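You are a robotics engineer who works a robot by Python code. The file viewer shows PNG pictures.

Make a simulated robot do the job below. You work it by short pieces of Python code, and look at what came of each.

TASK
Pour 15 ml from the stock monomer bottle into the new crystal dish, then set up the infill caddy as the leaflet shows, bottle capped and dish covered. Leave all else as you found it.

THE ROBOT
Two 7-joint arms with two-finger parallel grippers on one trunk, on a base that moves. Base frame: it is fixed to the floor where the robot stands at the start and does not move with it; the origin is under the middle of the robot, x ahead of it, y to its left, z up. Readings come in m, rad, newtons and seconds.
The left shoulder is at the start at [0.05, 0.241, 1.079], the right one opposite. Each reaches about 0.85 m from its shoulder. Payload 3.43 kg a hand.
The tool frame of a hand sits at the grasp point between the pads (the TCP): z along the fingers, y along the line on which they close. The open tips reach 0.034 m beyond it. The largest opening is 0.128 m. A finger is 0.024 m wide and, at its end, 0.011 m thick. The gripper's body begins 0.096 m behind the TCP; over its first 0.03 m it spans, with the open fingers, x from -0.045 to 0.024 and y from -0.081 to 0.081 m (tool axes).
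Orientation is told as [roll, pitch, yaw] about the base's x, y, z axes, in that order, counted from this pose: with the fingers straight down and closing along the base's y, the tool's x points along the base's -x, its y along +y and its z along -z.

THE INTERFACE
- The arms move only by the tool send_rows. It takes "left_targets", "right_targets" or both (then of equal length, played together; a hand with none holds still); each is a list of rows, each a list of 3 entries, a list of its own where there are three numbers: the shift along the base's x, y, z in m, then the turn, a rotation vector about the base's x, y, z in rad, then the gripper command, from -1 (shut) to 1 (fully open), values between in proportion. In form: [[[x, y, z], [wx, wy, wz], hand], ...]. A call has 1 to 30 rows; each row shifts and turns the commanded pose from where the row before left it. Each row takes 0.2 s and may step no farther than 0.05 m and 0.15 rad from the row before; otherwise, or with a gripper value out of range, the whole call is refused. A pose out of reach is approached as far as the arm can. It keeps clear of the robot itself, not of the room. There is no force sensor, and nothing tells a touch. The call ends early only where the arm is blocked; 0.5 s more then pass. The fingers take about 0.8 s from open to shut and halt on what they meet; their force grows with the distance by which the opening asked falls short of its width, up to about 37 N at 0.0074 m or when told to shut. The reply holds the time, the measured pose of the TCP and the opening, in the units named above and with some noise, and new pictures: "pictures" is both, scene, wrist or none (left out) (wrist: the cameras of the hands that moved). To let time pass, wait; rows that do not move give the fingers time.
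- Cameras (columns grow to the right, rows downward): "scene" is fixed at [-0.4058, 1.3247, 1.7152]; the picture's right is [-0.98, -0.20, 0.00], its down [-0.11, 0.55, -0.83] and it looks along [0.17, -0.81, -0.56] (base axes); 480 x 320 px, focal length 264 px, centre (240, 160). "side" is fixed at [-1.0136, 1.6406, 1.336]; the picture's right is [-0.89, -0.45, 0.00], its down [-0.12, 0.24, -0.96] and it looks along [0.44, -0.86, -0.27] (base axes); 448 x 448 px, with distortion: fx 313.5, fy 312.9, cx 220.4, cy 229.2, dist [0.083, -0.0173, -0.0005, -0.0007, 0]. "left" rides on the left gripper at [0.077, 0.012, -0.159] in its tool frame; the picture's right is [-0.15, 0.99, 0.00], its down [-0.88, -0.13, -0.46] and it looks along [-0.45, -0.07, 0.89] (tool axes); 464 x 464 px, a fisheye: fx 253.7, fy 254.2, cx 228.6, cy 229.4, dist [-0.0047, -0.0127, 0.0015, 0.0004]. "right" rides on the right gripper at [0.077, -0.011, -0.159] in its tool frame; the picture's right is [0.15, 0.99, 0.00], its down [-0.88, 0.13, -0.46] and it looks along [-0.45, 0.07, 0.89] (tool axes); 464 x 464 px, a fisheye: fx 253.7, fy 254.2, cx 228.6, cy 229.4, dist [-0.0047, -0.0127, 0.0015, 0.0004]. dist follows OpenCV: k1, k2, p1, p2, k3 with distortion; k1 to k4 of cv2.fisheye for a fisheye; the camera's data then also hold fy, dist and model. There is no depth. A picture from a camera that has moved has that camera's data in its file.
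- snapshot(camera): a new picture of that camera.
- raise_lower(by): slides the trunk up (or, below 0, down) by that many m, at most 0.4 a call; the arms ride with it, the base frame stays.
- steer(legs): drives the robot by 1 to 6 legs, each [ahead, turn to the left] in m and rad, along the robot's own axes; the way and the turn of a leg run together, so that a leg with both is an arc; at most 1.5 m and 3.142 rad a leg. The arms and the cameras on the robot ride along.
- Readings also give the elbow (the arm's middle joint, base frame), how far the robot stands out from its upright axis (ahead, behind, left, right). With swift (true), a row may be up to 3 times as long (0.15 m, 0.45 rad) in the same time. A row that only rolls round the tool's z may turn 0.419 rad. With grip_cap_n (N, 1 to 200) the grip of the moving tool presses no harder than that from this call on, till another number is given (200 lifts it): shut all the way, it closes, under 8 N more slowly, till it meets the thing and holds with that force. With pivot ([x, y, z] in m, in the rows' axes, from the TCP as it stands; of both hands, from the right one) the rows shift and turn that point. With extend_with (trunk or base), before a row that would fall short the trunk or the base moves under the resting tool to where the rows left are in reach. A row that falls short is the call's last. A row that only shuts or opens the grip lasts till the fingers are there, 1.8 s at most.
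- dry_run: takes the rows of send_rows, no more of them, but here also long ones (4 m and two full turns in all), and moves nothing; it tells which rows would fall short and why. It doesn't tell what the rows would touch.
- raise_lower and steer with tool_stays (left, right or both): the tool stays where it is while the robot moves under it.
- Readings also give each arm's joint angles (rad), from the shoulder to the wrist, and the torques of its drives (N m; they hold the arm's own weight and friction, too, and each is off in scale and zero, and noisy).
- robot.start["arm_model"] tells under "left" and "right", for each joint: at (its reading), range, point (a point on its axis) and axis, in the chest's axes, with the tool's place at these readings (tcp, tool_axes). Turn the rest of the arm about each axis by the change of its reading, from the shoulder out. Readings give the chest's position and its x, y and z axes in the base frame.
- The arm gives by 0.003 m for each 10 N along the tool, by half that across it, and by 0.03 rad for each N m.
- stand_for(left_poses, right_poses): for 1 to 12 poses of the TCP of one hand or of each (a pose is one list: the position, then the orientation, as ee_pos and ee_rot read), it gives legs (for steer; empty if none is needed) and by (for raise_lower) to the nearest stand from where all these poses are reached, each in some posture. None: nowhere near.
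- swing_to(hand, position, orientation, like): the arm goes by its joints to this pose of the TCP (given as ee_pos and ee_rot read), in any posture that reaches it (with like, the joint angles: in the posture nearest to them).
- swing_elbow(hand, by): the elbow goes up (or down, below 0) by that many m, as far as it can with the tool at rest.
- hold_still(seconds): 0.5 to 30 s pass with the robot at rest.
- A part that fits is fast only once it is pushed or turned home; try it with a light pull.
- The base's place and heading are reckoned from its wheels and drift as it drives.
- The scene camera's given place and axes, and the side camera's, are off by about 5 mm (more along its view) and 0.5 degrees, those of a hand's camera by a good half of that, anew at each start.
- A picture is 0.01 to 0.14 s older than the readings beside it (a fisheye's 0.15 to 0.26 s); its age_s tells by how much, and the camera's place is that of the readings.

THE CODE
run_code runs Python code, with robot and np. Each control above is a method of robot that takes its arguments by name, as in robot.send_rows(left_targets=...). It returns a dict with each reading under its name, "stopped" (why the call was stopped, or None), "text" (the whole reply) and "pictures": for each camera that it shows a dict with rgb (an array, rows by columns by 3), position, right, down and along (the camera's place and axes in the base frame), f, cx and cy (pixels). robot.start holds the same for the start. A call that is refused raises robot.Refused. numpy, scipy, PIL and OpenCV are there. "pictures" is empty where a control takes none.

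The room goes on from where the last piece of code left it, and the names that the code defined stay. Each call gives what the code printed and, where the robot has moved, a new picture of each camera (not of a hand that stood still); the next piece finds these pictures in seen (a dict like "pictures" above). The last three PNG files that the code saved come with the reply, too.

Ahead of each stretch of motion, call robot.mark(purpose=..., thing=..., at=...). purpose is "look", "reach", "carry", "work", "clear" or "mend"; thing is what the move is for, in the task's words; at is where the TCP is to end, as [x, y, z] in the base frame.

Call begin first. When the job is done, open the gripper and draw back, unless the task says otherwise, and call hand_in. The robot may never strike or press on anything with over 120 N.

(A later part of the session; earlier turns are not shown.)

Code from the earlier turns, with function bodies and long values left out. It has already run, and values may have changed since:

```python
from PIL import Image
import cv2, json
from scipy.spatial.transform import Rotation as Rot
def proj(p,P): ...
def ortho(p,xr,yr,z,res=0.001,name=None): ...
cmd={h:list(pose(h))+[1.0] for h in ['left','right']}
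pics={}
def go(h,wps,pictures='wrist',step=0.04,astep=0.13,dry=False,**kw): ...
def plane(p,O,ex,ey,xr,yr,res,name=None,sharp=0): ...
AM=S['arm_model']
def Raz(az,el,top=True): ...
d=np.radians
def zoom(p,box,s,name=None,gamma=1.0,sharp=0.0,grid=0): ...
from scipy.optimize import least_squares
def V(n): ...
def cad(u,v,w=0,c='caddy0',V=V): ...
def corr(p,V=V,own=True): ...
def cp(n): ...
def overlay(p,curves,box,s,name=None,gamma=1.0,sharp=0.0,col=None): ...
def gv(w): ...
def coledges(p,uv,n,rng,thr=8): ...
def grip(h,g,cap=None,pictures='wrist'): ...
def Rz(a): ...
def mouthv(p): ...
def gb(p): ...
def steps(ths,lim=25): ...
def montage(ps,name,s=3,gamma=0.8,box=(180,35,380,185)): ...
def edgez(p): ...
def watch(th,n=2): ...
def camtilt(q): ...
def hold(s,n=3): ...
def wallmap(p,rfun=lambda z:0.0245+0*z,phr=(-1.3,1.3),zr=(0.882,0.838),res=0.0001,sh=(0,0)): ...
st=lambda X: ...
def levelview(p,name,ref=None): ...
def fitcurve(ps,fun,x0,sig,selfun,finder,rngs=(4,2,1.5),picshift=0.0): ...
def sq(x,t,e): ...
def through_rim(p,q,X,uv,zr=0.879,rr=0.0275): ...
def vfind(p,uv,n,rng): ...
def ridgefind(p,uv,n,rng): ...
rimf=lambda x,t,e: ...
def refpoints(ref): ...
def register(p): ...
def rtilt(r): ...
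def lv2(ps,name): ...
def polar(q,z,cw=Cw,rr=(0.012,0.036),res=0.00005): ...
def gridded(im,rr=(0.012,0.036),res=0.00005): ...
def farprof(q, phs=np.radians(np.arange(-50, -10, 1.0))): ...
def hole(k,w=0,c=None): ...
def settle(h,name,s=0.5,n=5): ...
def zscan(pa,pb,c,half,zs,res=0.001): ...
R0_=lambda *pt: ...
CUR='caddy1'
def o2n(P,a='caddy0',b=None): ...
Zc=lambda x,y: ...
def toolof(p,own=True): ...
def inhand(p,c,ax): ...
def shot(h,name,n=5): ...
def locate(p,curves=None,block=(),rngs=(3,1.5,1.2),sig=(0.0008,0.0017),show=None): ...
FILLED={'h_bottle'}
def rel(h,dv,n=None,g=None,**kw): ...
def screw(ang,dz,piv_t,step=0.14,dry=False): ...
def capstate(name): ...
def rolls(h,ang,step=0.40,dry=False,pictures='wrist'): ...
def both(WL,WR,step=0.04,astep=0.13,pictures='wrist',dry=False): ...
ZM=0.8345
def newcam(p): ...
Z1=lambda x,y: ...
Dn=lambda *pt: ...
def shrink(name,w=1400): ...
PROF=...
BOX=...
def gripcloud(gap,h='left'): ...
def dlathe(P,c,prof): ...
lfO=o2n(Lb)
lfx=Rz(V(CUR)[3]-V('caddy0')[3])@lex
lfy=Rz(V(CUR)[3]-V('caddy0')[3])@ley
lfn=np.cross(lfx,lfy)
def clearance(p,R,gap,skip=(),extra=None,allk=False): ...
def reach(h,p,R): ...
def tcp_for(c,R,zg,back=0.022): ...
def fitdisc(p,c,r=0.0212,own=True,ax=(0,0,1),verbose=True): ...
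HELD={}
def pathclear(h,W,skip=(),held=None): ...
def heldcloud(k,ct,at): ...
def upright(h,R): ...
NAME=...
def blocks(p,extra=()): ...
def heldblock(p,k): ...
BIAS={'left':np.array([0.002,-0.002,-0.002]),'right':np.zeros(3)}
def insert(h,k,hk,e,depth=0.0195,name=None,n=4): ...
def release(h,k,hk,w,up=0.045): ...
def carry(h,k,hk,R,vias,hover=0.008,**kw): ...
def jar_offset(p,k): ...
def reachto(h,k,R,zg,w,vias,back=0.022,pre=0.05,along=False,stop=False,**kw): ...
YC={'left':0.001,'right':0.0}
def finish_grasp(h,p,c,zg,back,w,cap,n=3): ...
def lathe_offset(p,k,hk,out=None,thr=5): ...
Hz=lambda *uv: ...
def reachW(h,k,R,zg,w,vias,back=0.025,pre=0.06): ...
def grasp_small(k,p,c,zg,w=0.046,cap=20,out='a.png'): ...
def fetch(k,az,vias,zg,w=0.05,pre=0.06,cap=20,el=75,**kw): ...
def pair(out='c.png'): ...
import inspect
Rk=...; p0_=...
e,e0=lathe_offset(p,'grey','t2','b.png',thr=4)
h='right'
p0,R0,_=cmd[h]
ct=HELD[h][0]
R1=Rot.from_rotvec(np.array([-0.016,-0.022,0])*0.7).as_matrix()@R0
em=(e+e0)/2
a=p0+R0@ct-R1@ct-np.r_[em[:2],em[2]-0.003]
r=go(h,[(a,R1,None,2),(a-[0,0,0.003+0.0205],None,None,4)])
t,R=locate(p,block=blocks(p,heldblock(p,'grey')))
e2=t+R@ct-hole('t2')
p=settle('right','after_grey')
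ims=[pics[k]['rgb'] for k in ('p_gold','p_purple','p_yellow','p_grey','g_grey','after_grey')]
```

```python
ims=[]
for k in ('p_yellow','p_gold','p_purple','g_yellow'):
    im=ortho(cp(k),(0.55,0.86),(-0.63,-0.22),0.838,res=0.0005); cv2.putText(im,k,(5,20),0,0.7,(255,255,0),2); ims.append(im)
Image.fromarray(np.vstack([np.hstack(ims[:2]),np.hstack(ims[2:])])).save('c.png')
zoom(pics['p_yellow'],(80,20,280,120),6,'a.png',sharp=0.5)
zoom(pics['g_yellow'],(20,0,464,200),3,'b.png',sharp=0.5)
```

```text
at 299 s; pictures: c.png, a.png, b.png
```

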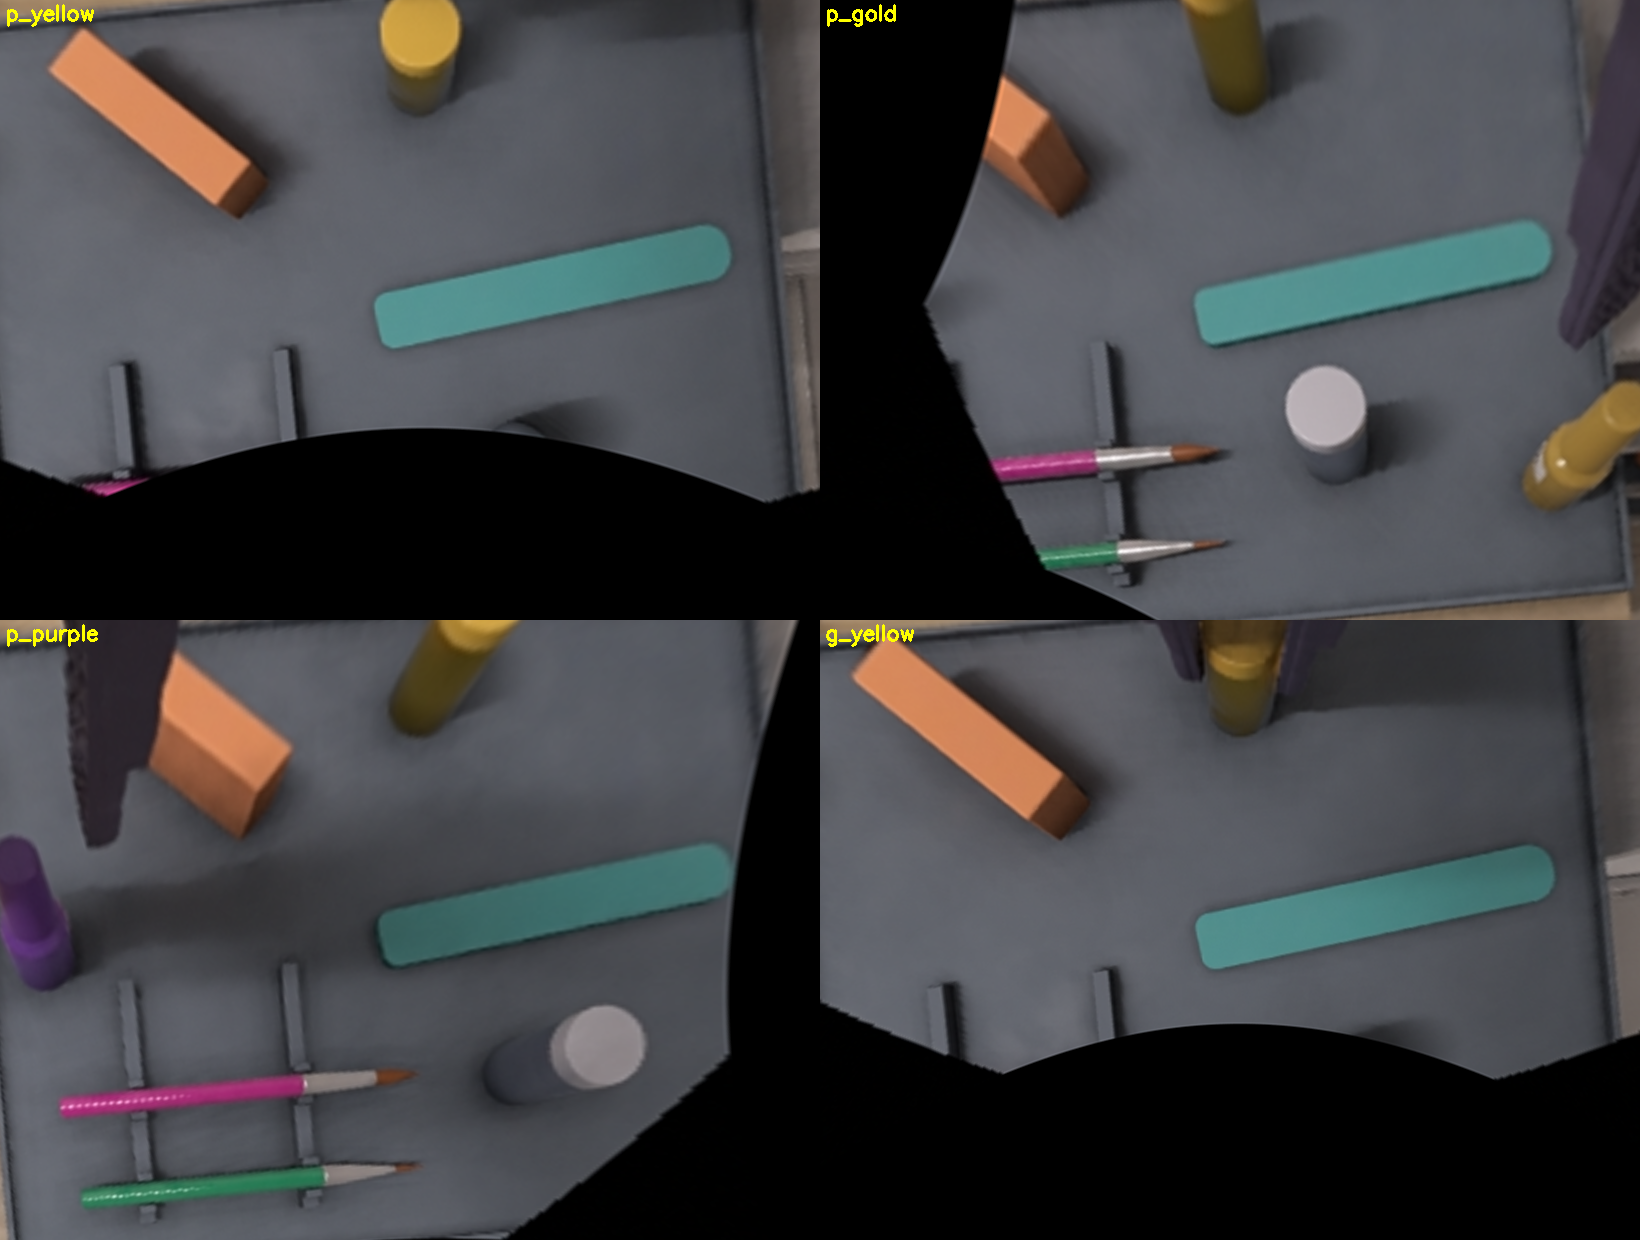

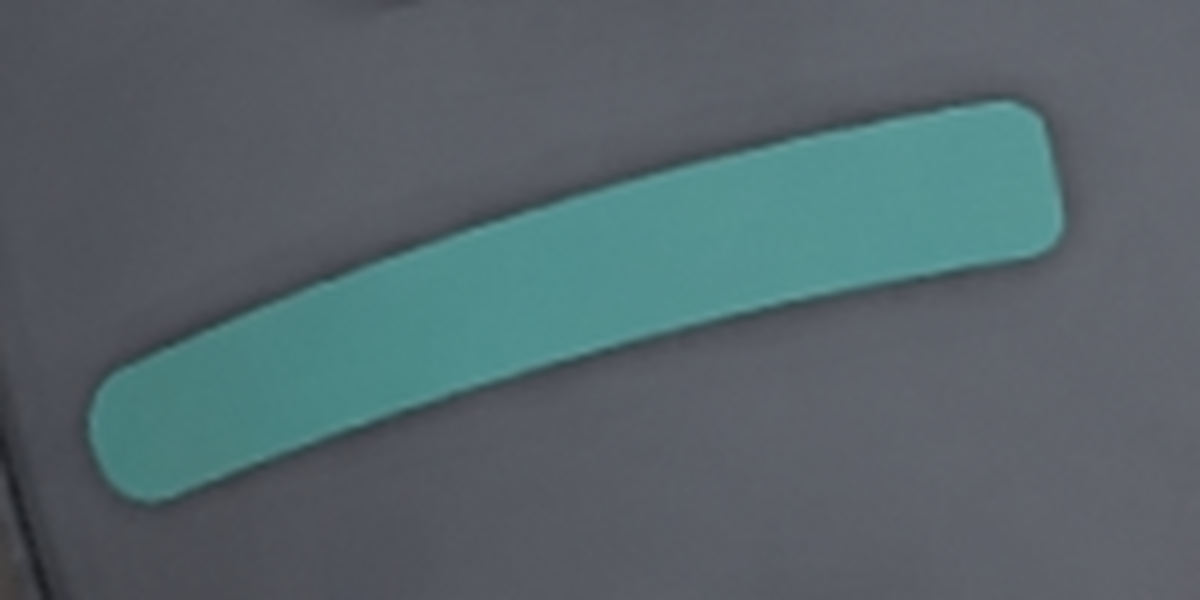

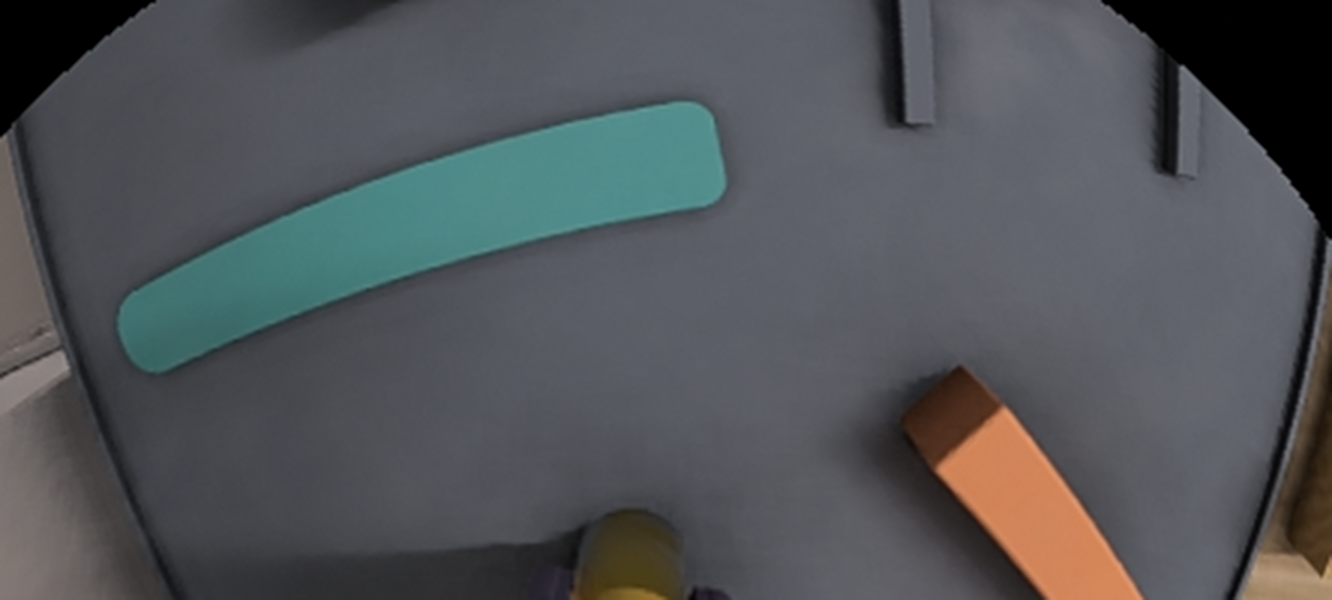

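```python
print(lfO,lfx,lfy,lfn)
# rank stored pictures by how well they see leaflet
C=lfO+0.21*lfx+0.15*lfy
for k,p in pics.items():
    if 'hand' not in p or p['hand'] not in('left','right'): continue
    q=corr(p); v=C-q['position']; dd=np.linalg.norm(v)
    if v@q['along']/dd>0.75: print(k,round(dd,2),round(abs(v@lfn)/dd,2),proj(q,C).round(),p['rgb'].shape)
print(AM['left']['range'],AM['right']['range'])
```

```text
[0.8278 0.2096 0.8344] [ 0.0989 -0.9951  0.003 ] [0.483  0.0506 0.8741] [-0.87   -0.085   0.4857]
caddy1 0.52 0.99 [192. 234.] (464, 464, 3)
leaf1 0.38 1.0 [201. 112.] (464, 464, 3)
L1 0.68 0.64 [153. 176.] (464, 464, 3)
R1 0.66 0.82 [382. 273.] (464, 464, 3)
R0 0.7 0.99 [181. 392.] (464, 464, 3)
L7 0.35 0.9 [276.  67.] (464, 464, 3)
L9 0.34 0.89 [273.  54.] (464, 464, 3)
R2 0.66 0.82 [382. 274.] (464, 464, 3)
R4 0.36 0.87 [ 53. 233.] (464, 464, 3)
L18 0.33 0.86 [249. 392.] (464, 464, 3)
L19 0.34 0.78 [364. 320.] (464, 464, 3)
L21 0.33 0.95 [ 80. 312.] (464, 464, 3)
R9 0.36 0.88 [ 56. 231.] (464, 464, 3)
L22 0.38 0.9 [177. 335.] (464, 464, 3)
R10 0.58 0.85 [368. 295.] (464, 464, 3)
p_purple 0.47 0.84 [318. 361.] (464, 464, 3)
h_grey 0.41 0.75 [ 96. 353.] (464, 464, 3)
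after_grey 0.42 0.78 [ 99. 331.] (464, 464, 3)
[[-1.15192, 2.96706], [-0.40143, 2.56563], [-2.56563, 2.56563], [0.03491, 2.51327], [-2.86234, 2.86234], [-2.00713, 2.00713], [-3.00197, 3.00197]] [[-1.15192, 2.96706], [-0.40143, 2.56563], [-2.56563, 2.56563], [0.03491, 2.51327], [-2.86234, 2.86234], [-2.00713, 2.00713], [-3.00197, 3.00197]]
at 299 s; pictures: none, as the robot has not moved
```

```python
for k in pics:
    if k.startswith(('L','R','P','leaf')) and 'hand' in pics[k]: 
        q=corr(pics[k]); print(k,q['position'].round(2),end='; ')
import os; print([f for f in os.listdir('.') if f.endswith('png')])
plane(newcam(pics['leaf1']),lfO,lfx,lfy,(-0.01,0.43),(-0.01,0.31),0.0003,'a.png',sharp=0.8)
plane(cp('R4'),lfO,lfx,lfy,(-0.01,0.43),(-0.01,0.31),0.0003,'b.png',sharp=0.8)
```

```text
leaf1 [0.59 0.01 1.15]; L1 [0.43 0.47 1.07]; R1 [ 0.47 -0.41  1.21]; L2 [0.45 0.42 1.12]; R0 [0.29 0.03 1.26]; L0 [0.23 0.41 1.26]; L3 [0.48 0.44 1.09]; L4 [0.54 0.46 1.05]; L5 [0.42 0.42 1.06]; P78 [0.41 0.41 0.98]; P84 [0.41 0.41 0.97]; P84b [0.41 0.41 0.97]; L6 [0.41 0.42 1.05]; L7 [0.62 0.12 1.09]; L8 [0.62 0.12 1.06]; L9 [0.61 0.12 1.06]; R2 [ 0.47 -0.41  1.21]; L10 [0.62 0.12 1.06]; L11 [0.85 0.37 1.22]; R3 [ 0.67 -0.4   1.29]; L12 [0.88 0.35 1.04]; L13 [0.75 0.17 1.21]; L14 [0.76 0.11 1.18]; L15 [0.76 0.11 1.17]; L16 [0.75 0.11 1.17]; R4 [ 0.57 -0.07  0.97]; R5 [ 0.61 -0.03  0.93]; L17 [0.72 0.08 1.17]; R6 [ 0.61 -0.03  0.93]; L18 [0.7  0.14 1.17]; L19 [0.71 0.19 1.16]; L20 [0.67 0.06 1.15]; R7 [ 0.61 -0.03  0.93]; R8 [ 0.61 -0.03  0.93]; L21 [0.66 0.08 1.15]; R9 [ 0.57 -0.08  0.98]; L22 [0.65 0.13 1.2 ]; R10 [ 0.5  -0.34  1.16]; ['a.png', 'c.png', 'b.png']
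at 299 s; pictures: a.png, b.png
```

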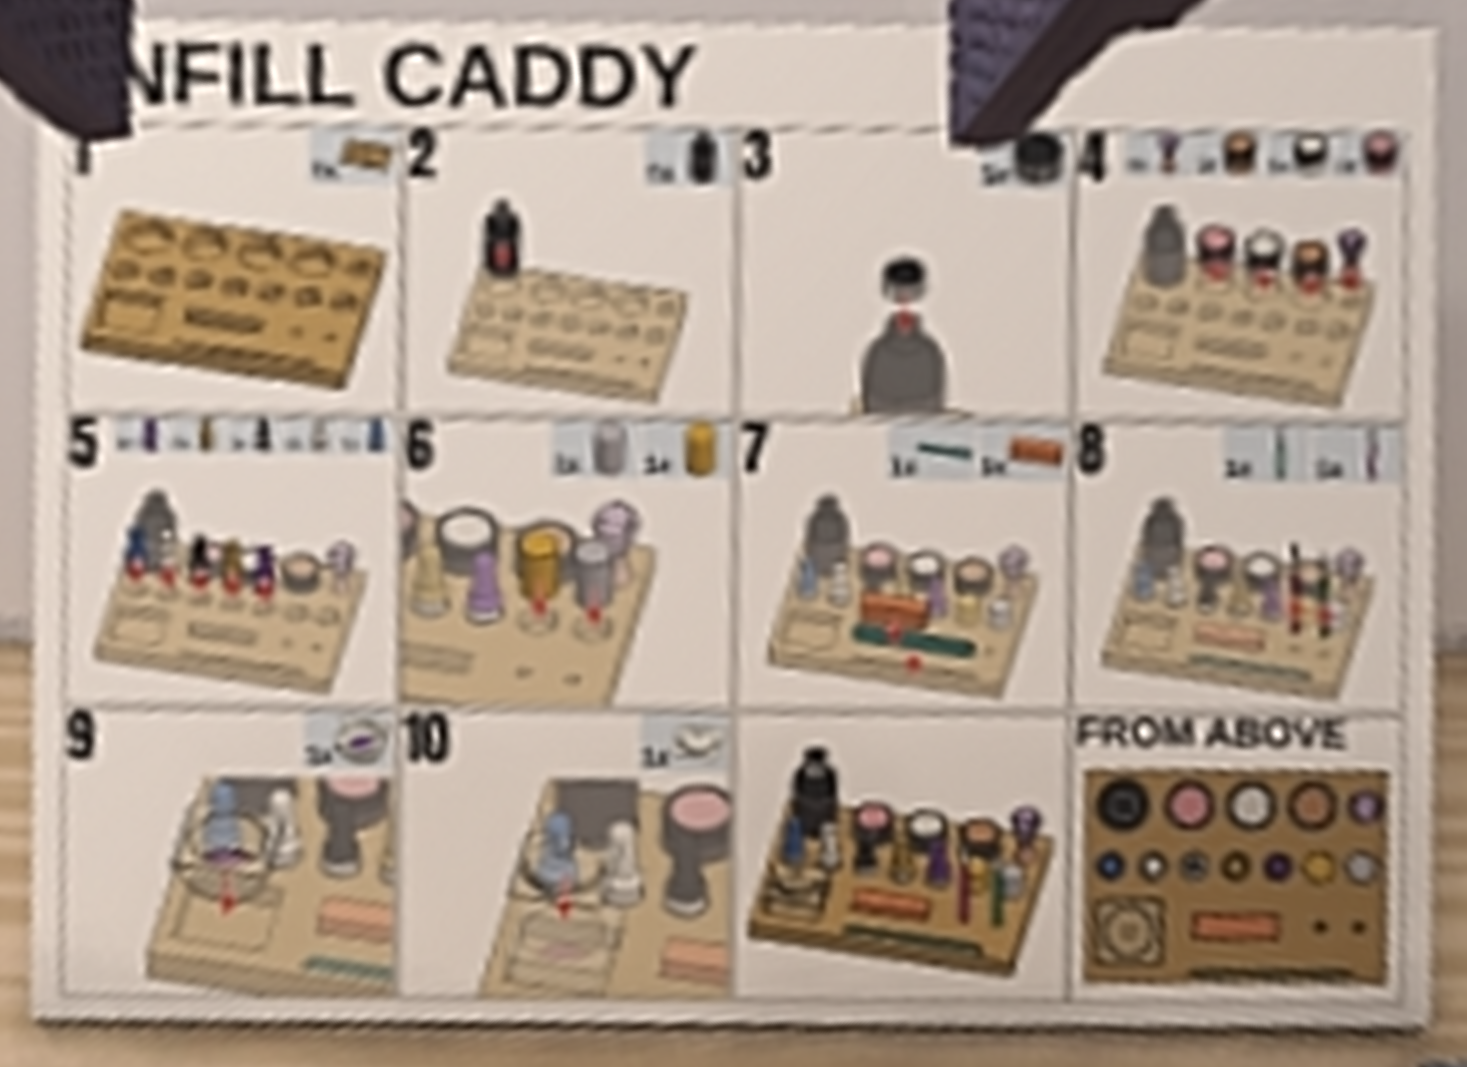

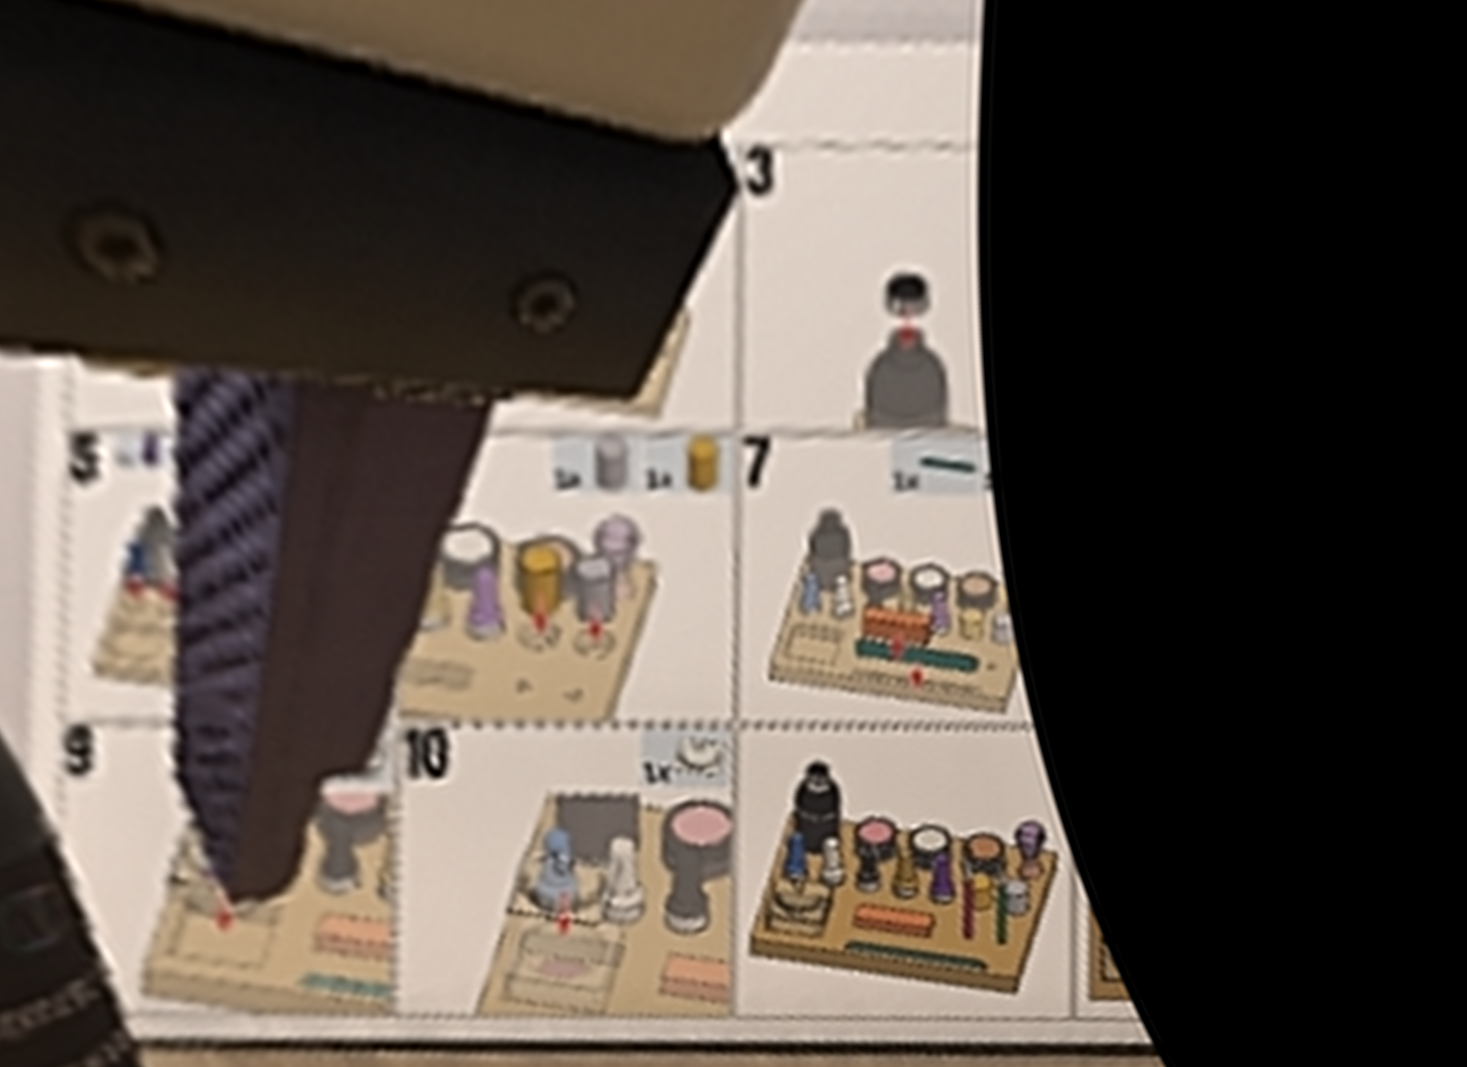

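```python
def boxedges(x):
    c=np.array(x[:3]); R=Rot.from_rotvec([x[7],x[8],0]).as_matrix()@Rz(x[3]); L,W,H=x[4:7]; E=[]
    hs=np.array([L/2,W/2,H/2]); cc=c+R[:,2]*H/2
    for ax in range(3):
        a,b=[i for i in range(3) if i!=ax]
        for sa in (1,-1):
            for sb in (1,-1):
                m=cc+R[:,a]*sa*hs[a]+R[:,b]*sb*hs[b]
                E.append((m-R[:,ax]*hs[ax],m+R[:,ax]*hs[ax],R[:,a]*sa,R[:,b]*sb))
    return E
def fitedges(ps,efun,x0,sig,rngs=(5,2.5,1.5),thr=6,out=None,shift=0.0008,trim=0.003,sil=False,usemask=True,s_=5,dens=0.003):
    x0=np.array(x0,float); sig=np.array(sig,float); qs=[corr(p) for p in ps]; n=len(x0); y=np.zeros(n+3*len(ps))
    for rng in rngs:
        ob=[]; x=x0+y[:n]*sig; E=efun(x)
        for j,(p,q) in enumerate(zip(ps,qs)):
            sh=y[n+3*j:n+3*j+3]*shift
            for i,(A,B,n1,n2) in enumerate(E):
                v=q['position']-(A+B)/2; v/=np.linalg.norm(v); f1,f2=v@n1,v@n2
                if max(f1,f2)<0.03 or (sil and min(f1,f2)>0): continue
                if min(f1,f2)>0 and min(f1,f2)<0.25: continue
                Ln=np.linalg.norm(B-A); tr=min(trim/Ln,0.3); t=np.linspace(tr,1-tr,max(int(Ln/dens),3)); P=A+t[:,None]*(B-A)+sh
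                uv=proj(q,P); tg=proj(q,P+(B-A)/Ln*0.0005)-uv; tg/=np.linalg.norm(tg,axis=1)[:,None]; nn=np.stack([-tg[:,1],tg[:,0]],-1)
                ok=(uv>4).all(1)&(uv<459).all(1); ui=np.clip(uv.round().astype(int),0,463)
                if usemask: ok&=p['mask'][ui[:,1],ui[:,0]]>0
                ok&=np.linalg.norm(uv-[228.6,229.4],axis=1)<255
                if not ok.any(): continue
                e,g=coledges(p,uv,nn,rng,thr); ok&=g
                if ok.any(): ob.append((j,i,t[ok],e[ok],nn[ok]))
        def f(y):
            E=efun(x0+y[:n]*sig); return np.concatenate([((proj(qs[j],E[i][0]+t[:,None]*(E[i][1]-E[i][0])+y[n+3*j:n+3*j+3]*shift)-e)*nn).sum(1)/0.5 for j,i,t,e,nn in ob])
        s=least_squares(lambda y:np.r_[f(y),y],y,loss='soft_l1'); y=s.x
    x=x0+y[:n]*sig; sd=np.sqrt(np.diag(np.linalg.inv(s.jac.T@s.jac)))[:n]*sig
    print('fit',x.round(4),'sd',sd.round(4),'n',len(f(y)),'med px',np.median(abs(f(y))*0.5).round(2),'shifts',(y[n:]*shift*1000).round(1) if shift>1e-5 else '')
    if out:
        ims=[]; E=efun(x)
        for j,p in enumerate(ps):
            P=[E[i][0]+t[:,None]*(E[i][1]-E[i][0])+y[n+3*j:n+3*j+3]*shift for jj,i,t,e,nn in ob if jj==j]
            if not P: continue
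            P=np.vstack(P); uv=proj(qs[j],P); b=[max(int(uv[:,0].min())-12,0),max(int(uv[:,1].min())-12,0),min(int(uv[:,0].max())+12,464),min(int(uv[:,1].max())+12,464)]
            ims.append(overlay(p,[P],b,s_))
        hh=max(i.shape[0] for i in ims); im=Image.fromarray(np.hstack([np.pad(i,((0,hh-i.shape[0]),(0,4),(0,0))) for i in ims]))
        if im.width>1800: im=im.resize((1800,int(im.height*1800/im.width)),Image.LANCZOS)
        im.save(out)
    return x
xb=fitedges([pics[k] for k in ('p_yellow','g_yellow','after_grey','p_grey','h_yellow','p_purple')],boxedges,[0.7885,-0.3075,ZM,0.9,0.094,0.025,0.033,0,0],[.003,.003,.0005,.05,.003,.002,.004,1e-6,1e-6],out='a.png')
xf=fitedges([pics[k] for k in ('p_yellow','g_yellow','p_gold','p_purple')],boxedges,[0.7175,-0.4965,ZM,-1.365,0.178,0.028,0.0035,0,0],[.003,.003,.0005,.05,.003,.002,.001,1e-6,1e-6],out='b.png',trim=0.012,sil=True,s_=4)
```

```text
fit [ 0.7892 -0.3104  0.8365  0.8952  0.0949  0.0245  0.0319 -0.     -0.    ] sd [0.0009 0.0007 0.0013 0.0012 0.0005 0.0001 0.0002 0.     0.    ] n 562 med px 0.14 shifts [-0.1  0.4  1.2 -0.7 -0.5  2.2 -1.7 -1.  -1.7  0.4  0.5  0.4  0.3 -1.4 -0.   3.1  2.   0.2]
fit [ 0.7179 -0.4969  0.8381 -1.3595  0.1792  0.0278  0.0004  0.      0.    ] sd [0.0008 0.0007 0.0016 0.0006 0.0013 0.0002 0.0003 0.     0.    ] n 530 med px 0.05 shifts [-0.5  0.7  0.3 -1.  -0.1  1.5  1.   0.2  0.6  0.6 -1.1 -0.2]
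at 299 s; pictures: a.png, b.png
```

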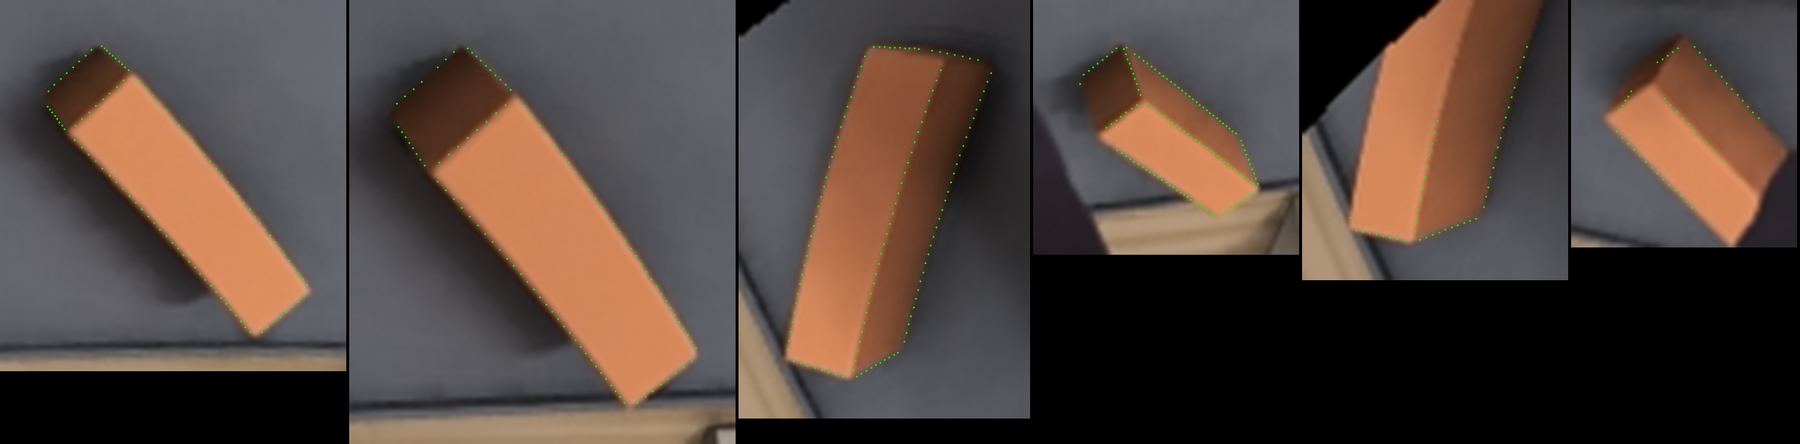

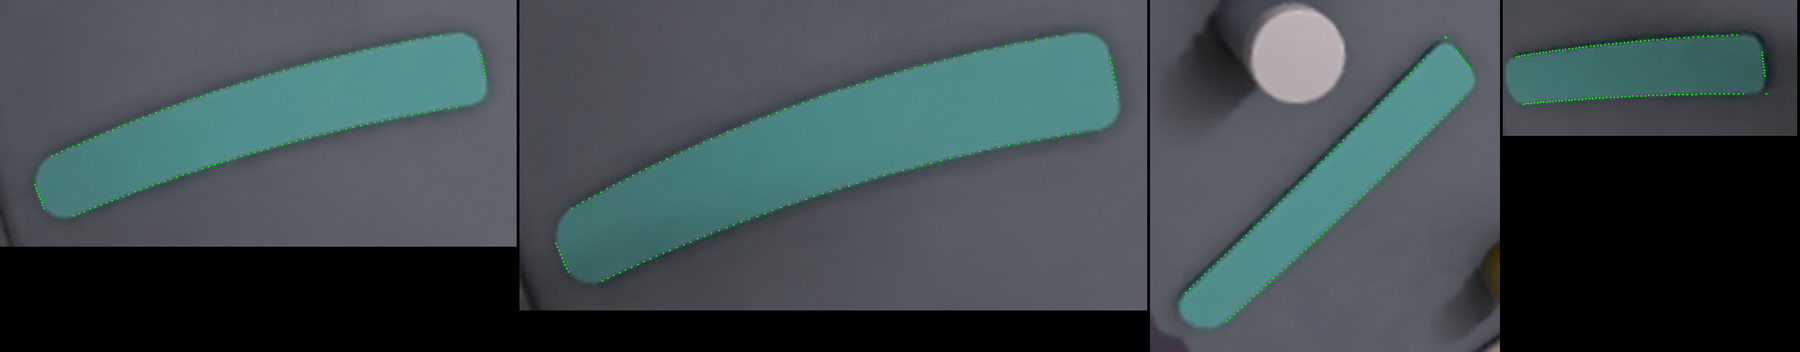

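```python
BOX['buffer']=([0.7892,-0.3104,0.8505],[0.0475,0.0125,0.016],0.895); BOX['file']=([0.7179,-0.4969,0.8365],[0.0895,0.014,0.002],-1.3595)
NAME['buffer']='buffer block'; NAME['file']='nail file'
h='right'; R=Raz(0.895,d(90),False); c=np.array([0.7892,-0.3104,ZM]); pg=c+[0,0,0.021+0.034]
print(BIAS)
pg_=pg-BIAS[h]
W=[((0.70,-0.21,0.985),Raz(1.1,d(80),False),gv(0.046)),((0.765,-0.29,0.965),Raz(0.93,d(88),False),None),(pg_+[0,0,0.04],R,None)]
WW=W+[(pg_,R,None,2)]
print(pathclear(h,WW),go(h,WW,dry=True))
robot.mark(purpose='reach',thing=NAME['buffer'],at=pg.tolist())
go(h,W,step=0.045,astep=0.14)
p=settle(h,'p_buffer')
x=fitedges([p],boxedges,[0.7892,-0.3104,ZM,0.895,0.095,0.0247,0.032,0,0],[.003,.003,.0007,.02,.0002,.0002,.0002,1e-6,1e-6],out='a.png',shift=1e-6)
print(p['tcp']-p['cmd'][0], Rot.from_matrix(p['R']@R.T).as_rotvec())
```

```text
{'left': array([ 0.0014, -0.0016, -0.0027]), 'right': array([ 0.0018, -0.0018, -0.0017])}
[(18, 'duster'), (51, 'duster'), (32, 'buffer'), (8, 'buffer')] every row is in reach
right at [ 0.7876 -0.3098  0.932 ] err [ 0.2 -1.2  0.8] rot err [0.001 0.002 0.003] gap 0.0464 q [1.44, 0.663, -1.3, 1.052, 1.388, -1.684, -0.506] t 300.3
fit [ 0.7897 -0.3065  0.8299  0.8909  0.0946  0.0254  0.0319  0.      0.    ] sd [0.0004 0.0006 0.0018 0.0023 0.0007 0.0002 0.0003 0.     0.    ] n 98 med px 0.21 shifts 
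[-0.0005 -0.001   0.0003] [ 0.0018 -0.0002  0.0038]
at 301 s; pictures: scene, right, side, a.png
```

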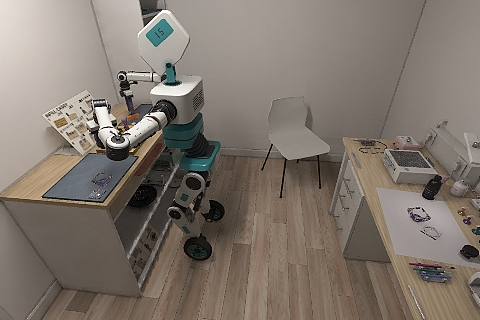

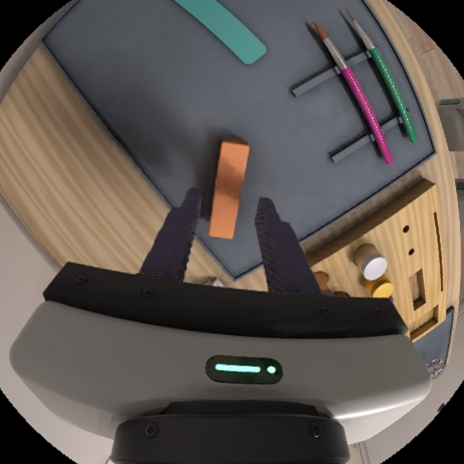

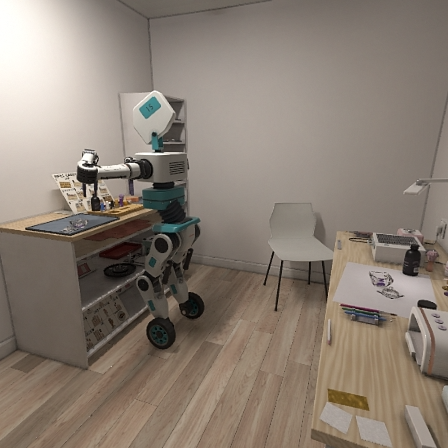

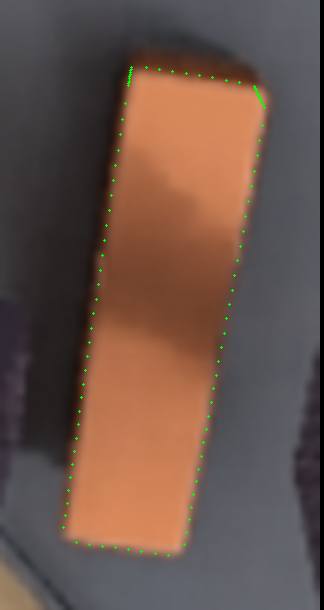

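```python
src=inspect.getsource(fitedges).replace("s=least_squares(lambda y:np.r_[f(y),y],y,loss='soft_l1')","s=least_squares(lambda y:np.r_[rob(f(y)),y],y)")
rob=lambda r:np.sign(r)*np.sqrt(2*(np.sqrt(1+r*r)-1))
exec(src); FE_SRC=src
def topedges(x): return [e for e in boxedges(x) if max(e[2][2],e[3][2])>0.8]
x=fitedges([p],topedges,[0.7892,-0.3104,ZM,0.895,0.095,0.0247,0.032,0,0],[.003,.003,.001,.02,.0002,.0002,.0002,1e-6,1e-6],out='a.png',shift=1e-6)
```

```text
fit [ 0.7878 -0.3093  0.8349  0.8932  0.095   0.0248  0.032  -0.      0.    ] sd [0.0003 0.0005 0.0009 0.0025 0.0002 0.0001 0.0002 0.     0.    ] n 70 med px 0.17 shifts
at 301 s; pictures: a.png
```

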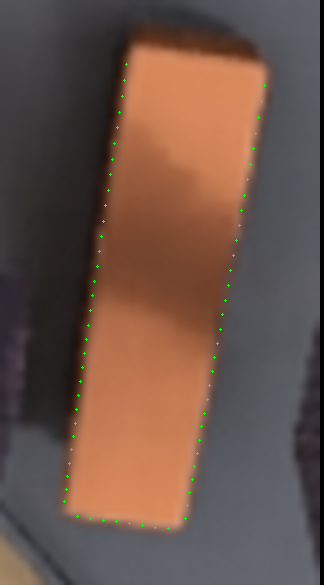

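```python
tg=np.r_[x[:2],ZM+0.0545]-YC[h]*R[:,1]
go(h,[(cmd[h][0]+(tg-p['tcp']),None,gv(0.04),3)]); r=grip(h,-1,18)
q=shot(h,'g_buffer')
xg=fitedges([q],topedges,[x[0],x[1],ZM,0.897,0.095,0.0247,0.032,0,0],[.002,.002,.001,.02,.0002,.0002,.0002,1e-6,1e-6],out='a.png',shift=1e-6)
def boxpose(x): return np.array(x[:3]),Rot.from_rotvec([x[7],x[8],0]).as_matrix()@Rz(x[3])
def boxpar(c,R,dims):
    z=R[:,2]; v=np.cross([0,0,1.],z); rv=v/max(np.linalg.norm(v),1e-12)*np.arctan2(np.linalg.norm(v),z[2]); Ry=Rot.from_rotvec(rv).as_matrix().T@R
    return np.r_[c,np.arctan2(Ry[1,0],Ry[0,0]),dims,rv[:2]]
cb,Rb=boxpose(xg); HB=(q['R'].T@(cb-q['tcp']),q['R'].T@Rb); print(HB,r['right_finger_gap'])
```

```text
right at [ 0.789  -0.3089  0.8865] err [ 0.3 -0.3 -2.2] rot err [0.001 0.004 0.005] gap 0.0404 q [1.363, 0.649, -1.306, 1.025, 1.361, -1.606, -0.522] t 302.1
right grip 0.024 None [0.789, -0.309, 0.8868] t 303.3
fit [ 0.7874 -0.31    0.8344  0.8986  0.095   0.0247  0.032  -0.     -0.    ] sd [0.0004 0.0006 0.0009 0.0031 0.0002 0.0002 0.0002 0.     0.    ] n 23 med px 0.14 shifts 
(array([-0.0004,  0.001 ,  0.0521]), array([[-1.    , -0.0006,  0.0013],
       [-0.0006,  1.    ,  0.004 ],
       [-0.0013,  0.004 , -1.    ]])) 0.024
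at 303 s; pictures: scene, right, side, a.png
```

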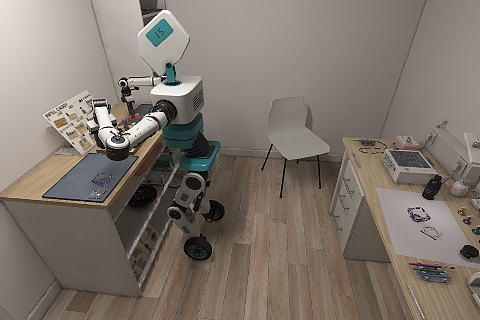

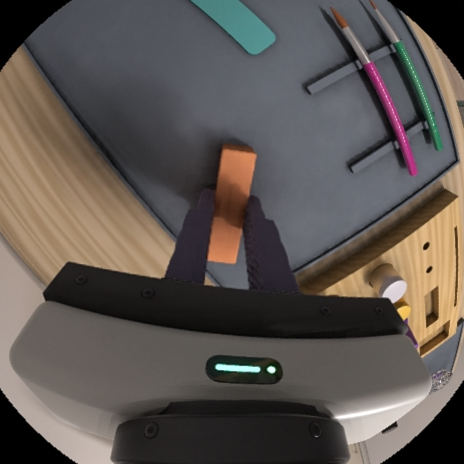

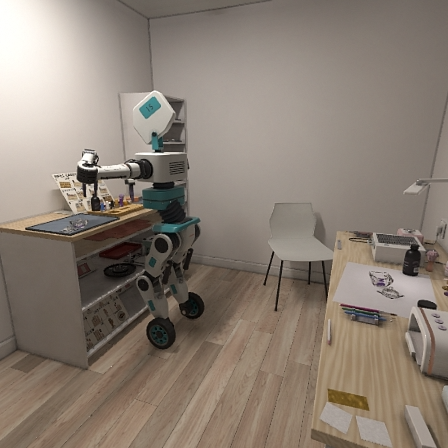

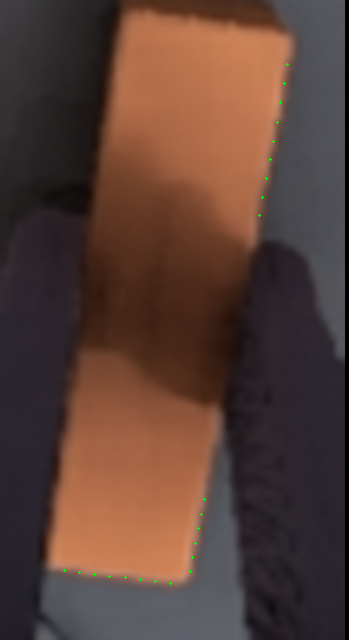

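```python
def boxcloud(c,R,dims,n=(9,3,3)):
    return np.array([c+R@[a*dims[0]/2,b*dims[1]/2,cc*dims[2]] for a in np.linspace(-1,1,n[0]) for b in np.linspace(-1,1,n[1]) for cc in np.linspace(0,1,n[2])])
def cloudblock(p,P,rad=0.012):
    q=corr(p); X=P@p['R'].T+p['tcp']; return [(proj(q,x),rad*254/np.linalg.norm(x-q['position'])+3) for x in X]
DB=[0.095,0.0247,0.032]; rb=V('r_buf'); print(rb)
def rectc(k,w=0): r=V(k); return cad(np.array((r[0]+r[1])/2),np.array((r[2]+r[3])/2),w,CUR)
yawc=V(CUR)[3]; Rt=Rz(yawc+np.pi/2)@HB[1].T; ph=rectc('r_buf',0.007)-Rt@HB[0]-BIAS[h]; print(rectc('r_buf'),ph)
src=BOX.pop('buffer'); p0=cmd[h][0].copy()
W=[(p0+[0,0,0.03],None,None,1),((0.765,-0.30,0.95),Raz(0.98,d(90),False),None),((0.66,-0.23,0.965),Raz(1.3,d(90),False),None),((0.61,-0.12,0.955),Raz(1.6,d(90),False),None),(ph+[0,-0.005,0.015],Rt,None),(ph,Rt,None,1)]
hc=boxcloud(*HB,DB); pc=pathclear(h,W,held=hc); dr=go(h,W,dry=True); print(pc,dr)
assert min(pc[1:])[0]>=6 and 'every' in dr
robot.mark(purpose='carry',thing=NAME['buffer'],at=(ph-[0,0,0.024]).tolist())
go(h,W,step=0.045,astep=0.14); p=settle(h,'h_buffer')
t,Rr=locate(p,block=blocks(p,cloudblock(p,hc)))
xp=boxpar(t+Rr@HB[0],Rr@HB[1],DB)
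xs=fitedges([p],topedges,xp,[.001,.0005,.0005,.005,.0001,.0001,.0001,0.003,0.01],out='a.png',shift=1e-6,rngs=(2,1.5))
print('pred',((xp[:3]-rectc('r_buf'))*1000).round(1),xp[3]-yawc-np.pi/2,'seen',((xs[:3]-rectc('r_buf'))*1000).round(1),xs[3]-yawc-np.pi/2)
def rectring(k,w=0,n=30):
    r=V(k); s=np.linspace(0,1,n); u=np.r_[r[0]+(r[1]-r[0])*s,r[0]+(r[1]-r[0])*s,np.full(n//3,r[0]),np.full(n//3,r[1])]; s2=np.linspace(r[2],r[3],n//3); v=np.r_[np.full(n,r[2]),np.full(n,r[3]),s2,s2]; return cad(u,v,w,CUR)
overlay(p,[rectring('r_buf'),rectring('r_slot'),rectring('r_sq')],(150,90,340,290),6,'b.png');
```

```text
[-0.0487  0.0484 -0.0686 -0.0412]
[ 0.6009 -0.0232  0.8574] [ 0.6004 -0.0217  0.9182]
[(23, 'mat'), (53, 'mat'), (27, 'grey'), (21, 'grey'), (30, 'gold'), (27, 'caddy')] every row is in reach
right at [ 0.5998 -0.0207  0.916 ] err [-0.6  1.  -2.2] rot err [ 0.002  0.005 -0.003] gap 0.024 q [1.398, 0.339, -1.408, 1.765, 1.438, -1.703, -0.23] t 306.2
{'h_buffer': (77, 0.28)}
pic corr [-2.1 -0.3 -0.2  0.4 -1.8 -1. ] sd [0.4 0.4 0.4 1.5 1.3 1.2] true-cmd [ 1.4 -0.5 -1. ] [ 0.003  0.002 -0.002]
fit [ 0.6001 -0.0218  0.8651  1.6638  0.095   0.0247  0.032   0.0033  0.0019] sd [0.0003 0.0003 0.0004 0.0028 0.0001 0.0001 0.0001 0.003  0.0094] n 22 med px 0.13 shifts 
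pred [-0.6  1.5  7.7] -0.0022734857754023174 seen [-0.8  1.4  7.6] -0.0021645500999858402
at 307 s; pictures: scene, right, side, a.png, b.png
```

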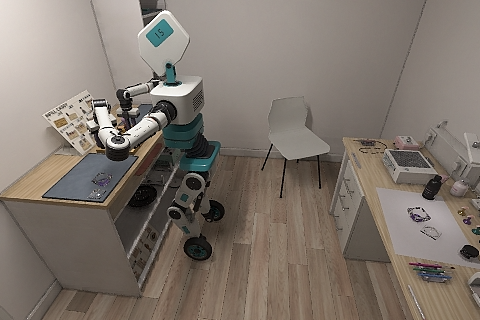

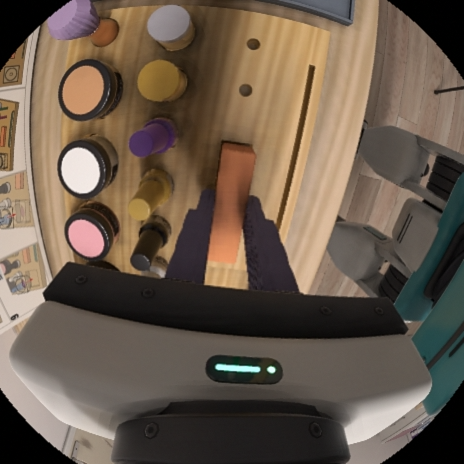

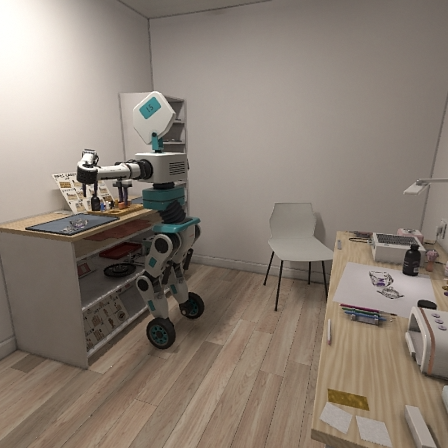

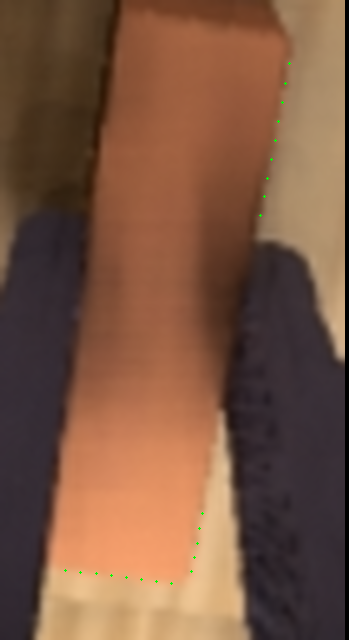

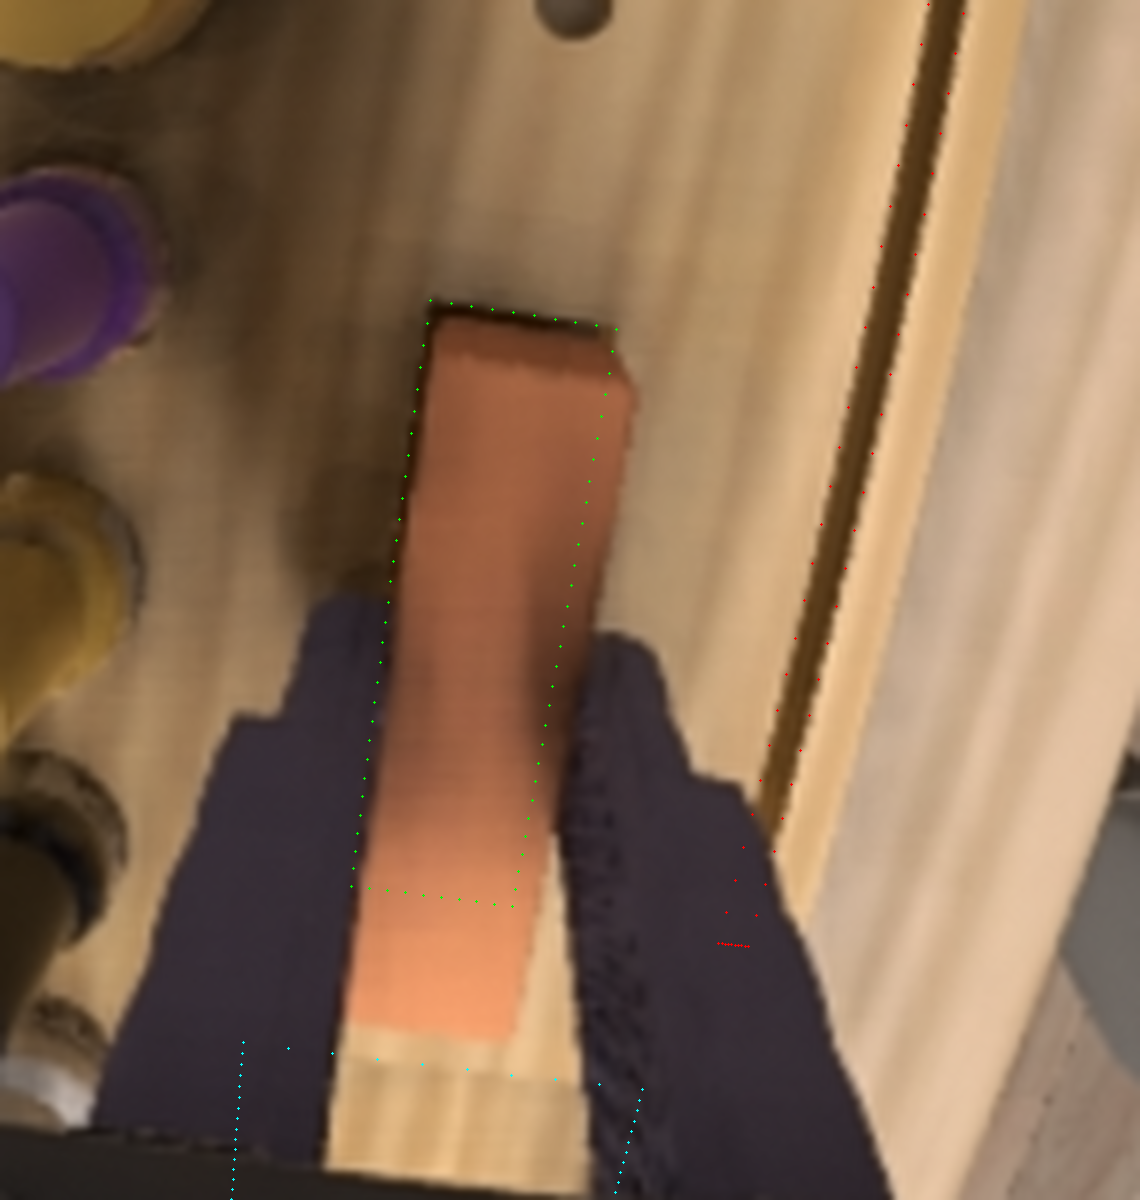

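```python
print(V('r_slot'))
e=(xs[:3]+xp[:3])/2-rectc('r_buf'); e[1]-=0.0002
p0=cmd[h][0]; a=p0-np.r_[e[:2],e[2]-0.003]
r=go(h,[(a,None,None,2),(a-[0,0,0.003+0.0165],None,None,4)])
p=shot(h,'i_buffer',3); FILLED.add('r_buf'); t,Rr=locate(p,block=blocks(p,cloudblock(p,hc))); print(((t+Rr@HB[0]-rectc('r_buf'))*1000).round(1),r['right_joint torques'])
zoom(p,(170,110,300,280),6,'a.png');
```

```text
[-0.051   0.1307 -0.1104 -0.105 ]
right at [ 0.6021 -0.0218  0.8964] err [1.  1.1 2.3] rot err [0.003 0.    0.001] gap 0.0241 q [1.363, 0.346, -1.435, 1.766, 1.395, -1.67, -0.241] t 308.3
{'i_buffer': (69, 0.32)}
pic corr [-0.6  0.6 -0.6 -0.3 -0.4 -0.1] sd [0.3 0.4 0.3 1.5 1.4 1.2] true-cmd [1.  0.9 2.4] [ 0.004 -0.001 -0.   ]
[ -0.1   1.6 -13.1] [12.25, 2.77, 4.21, 0.94, -0.45, -0.72, 0.03]
at 308 s; pictures: scene, right, side, a.png
```

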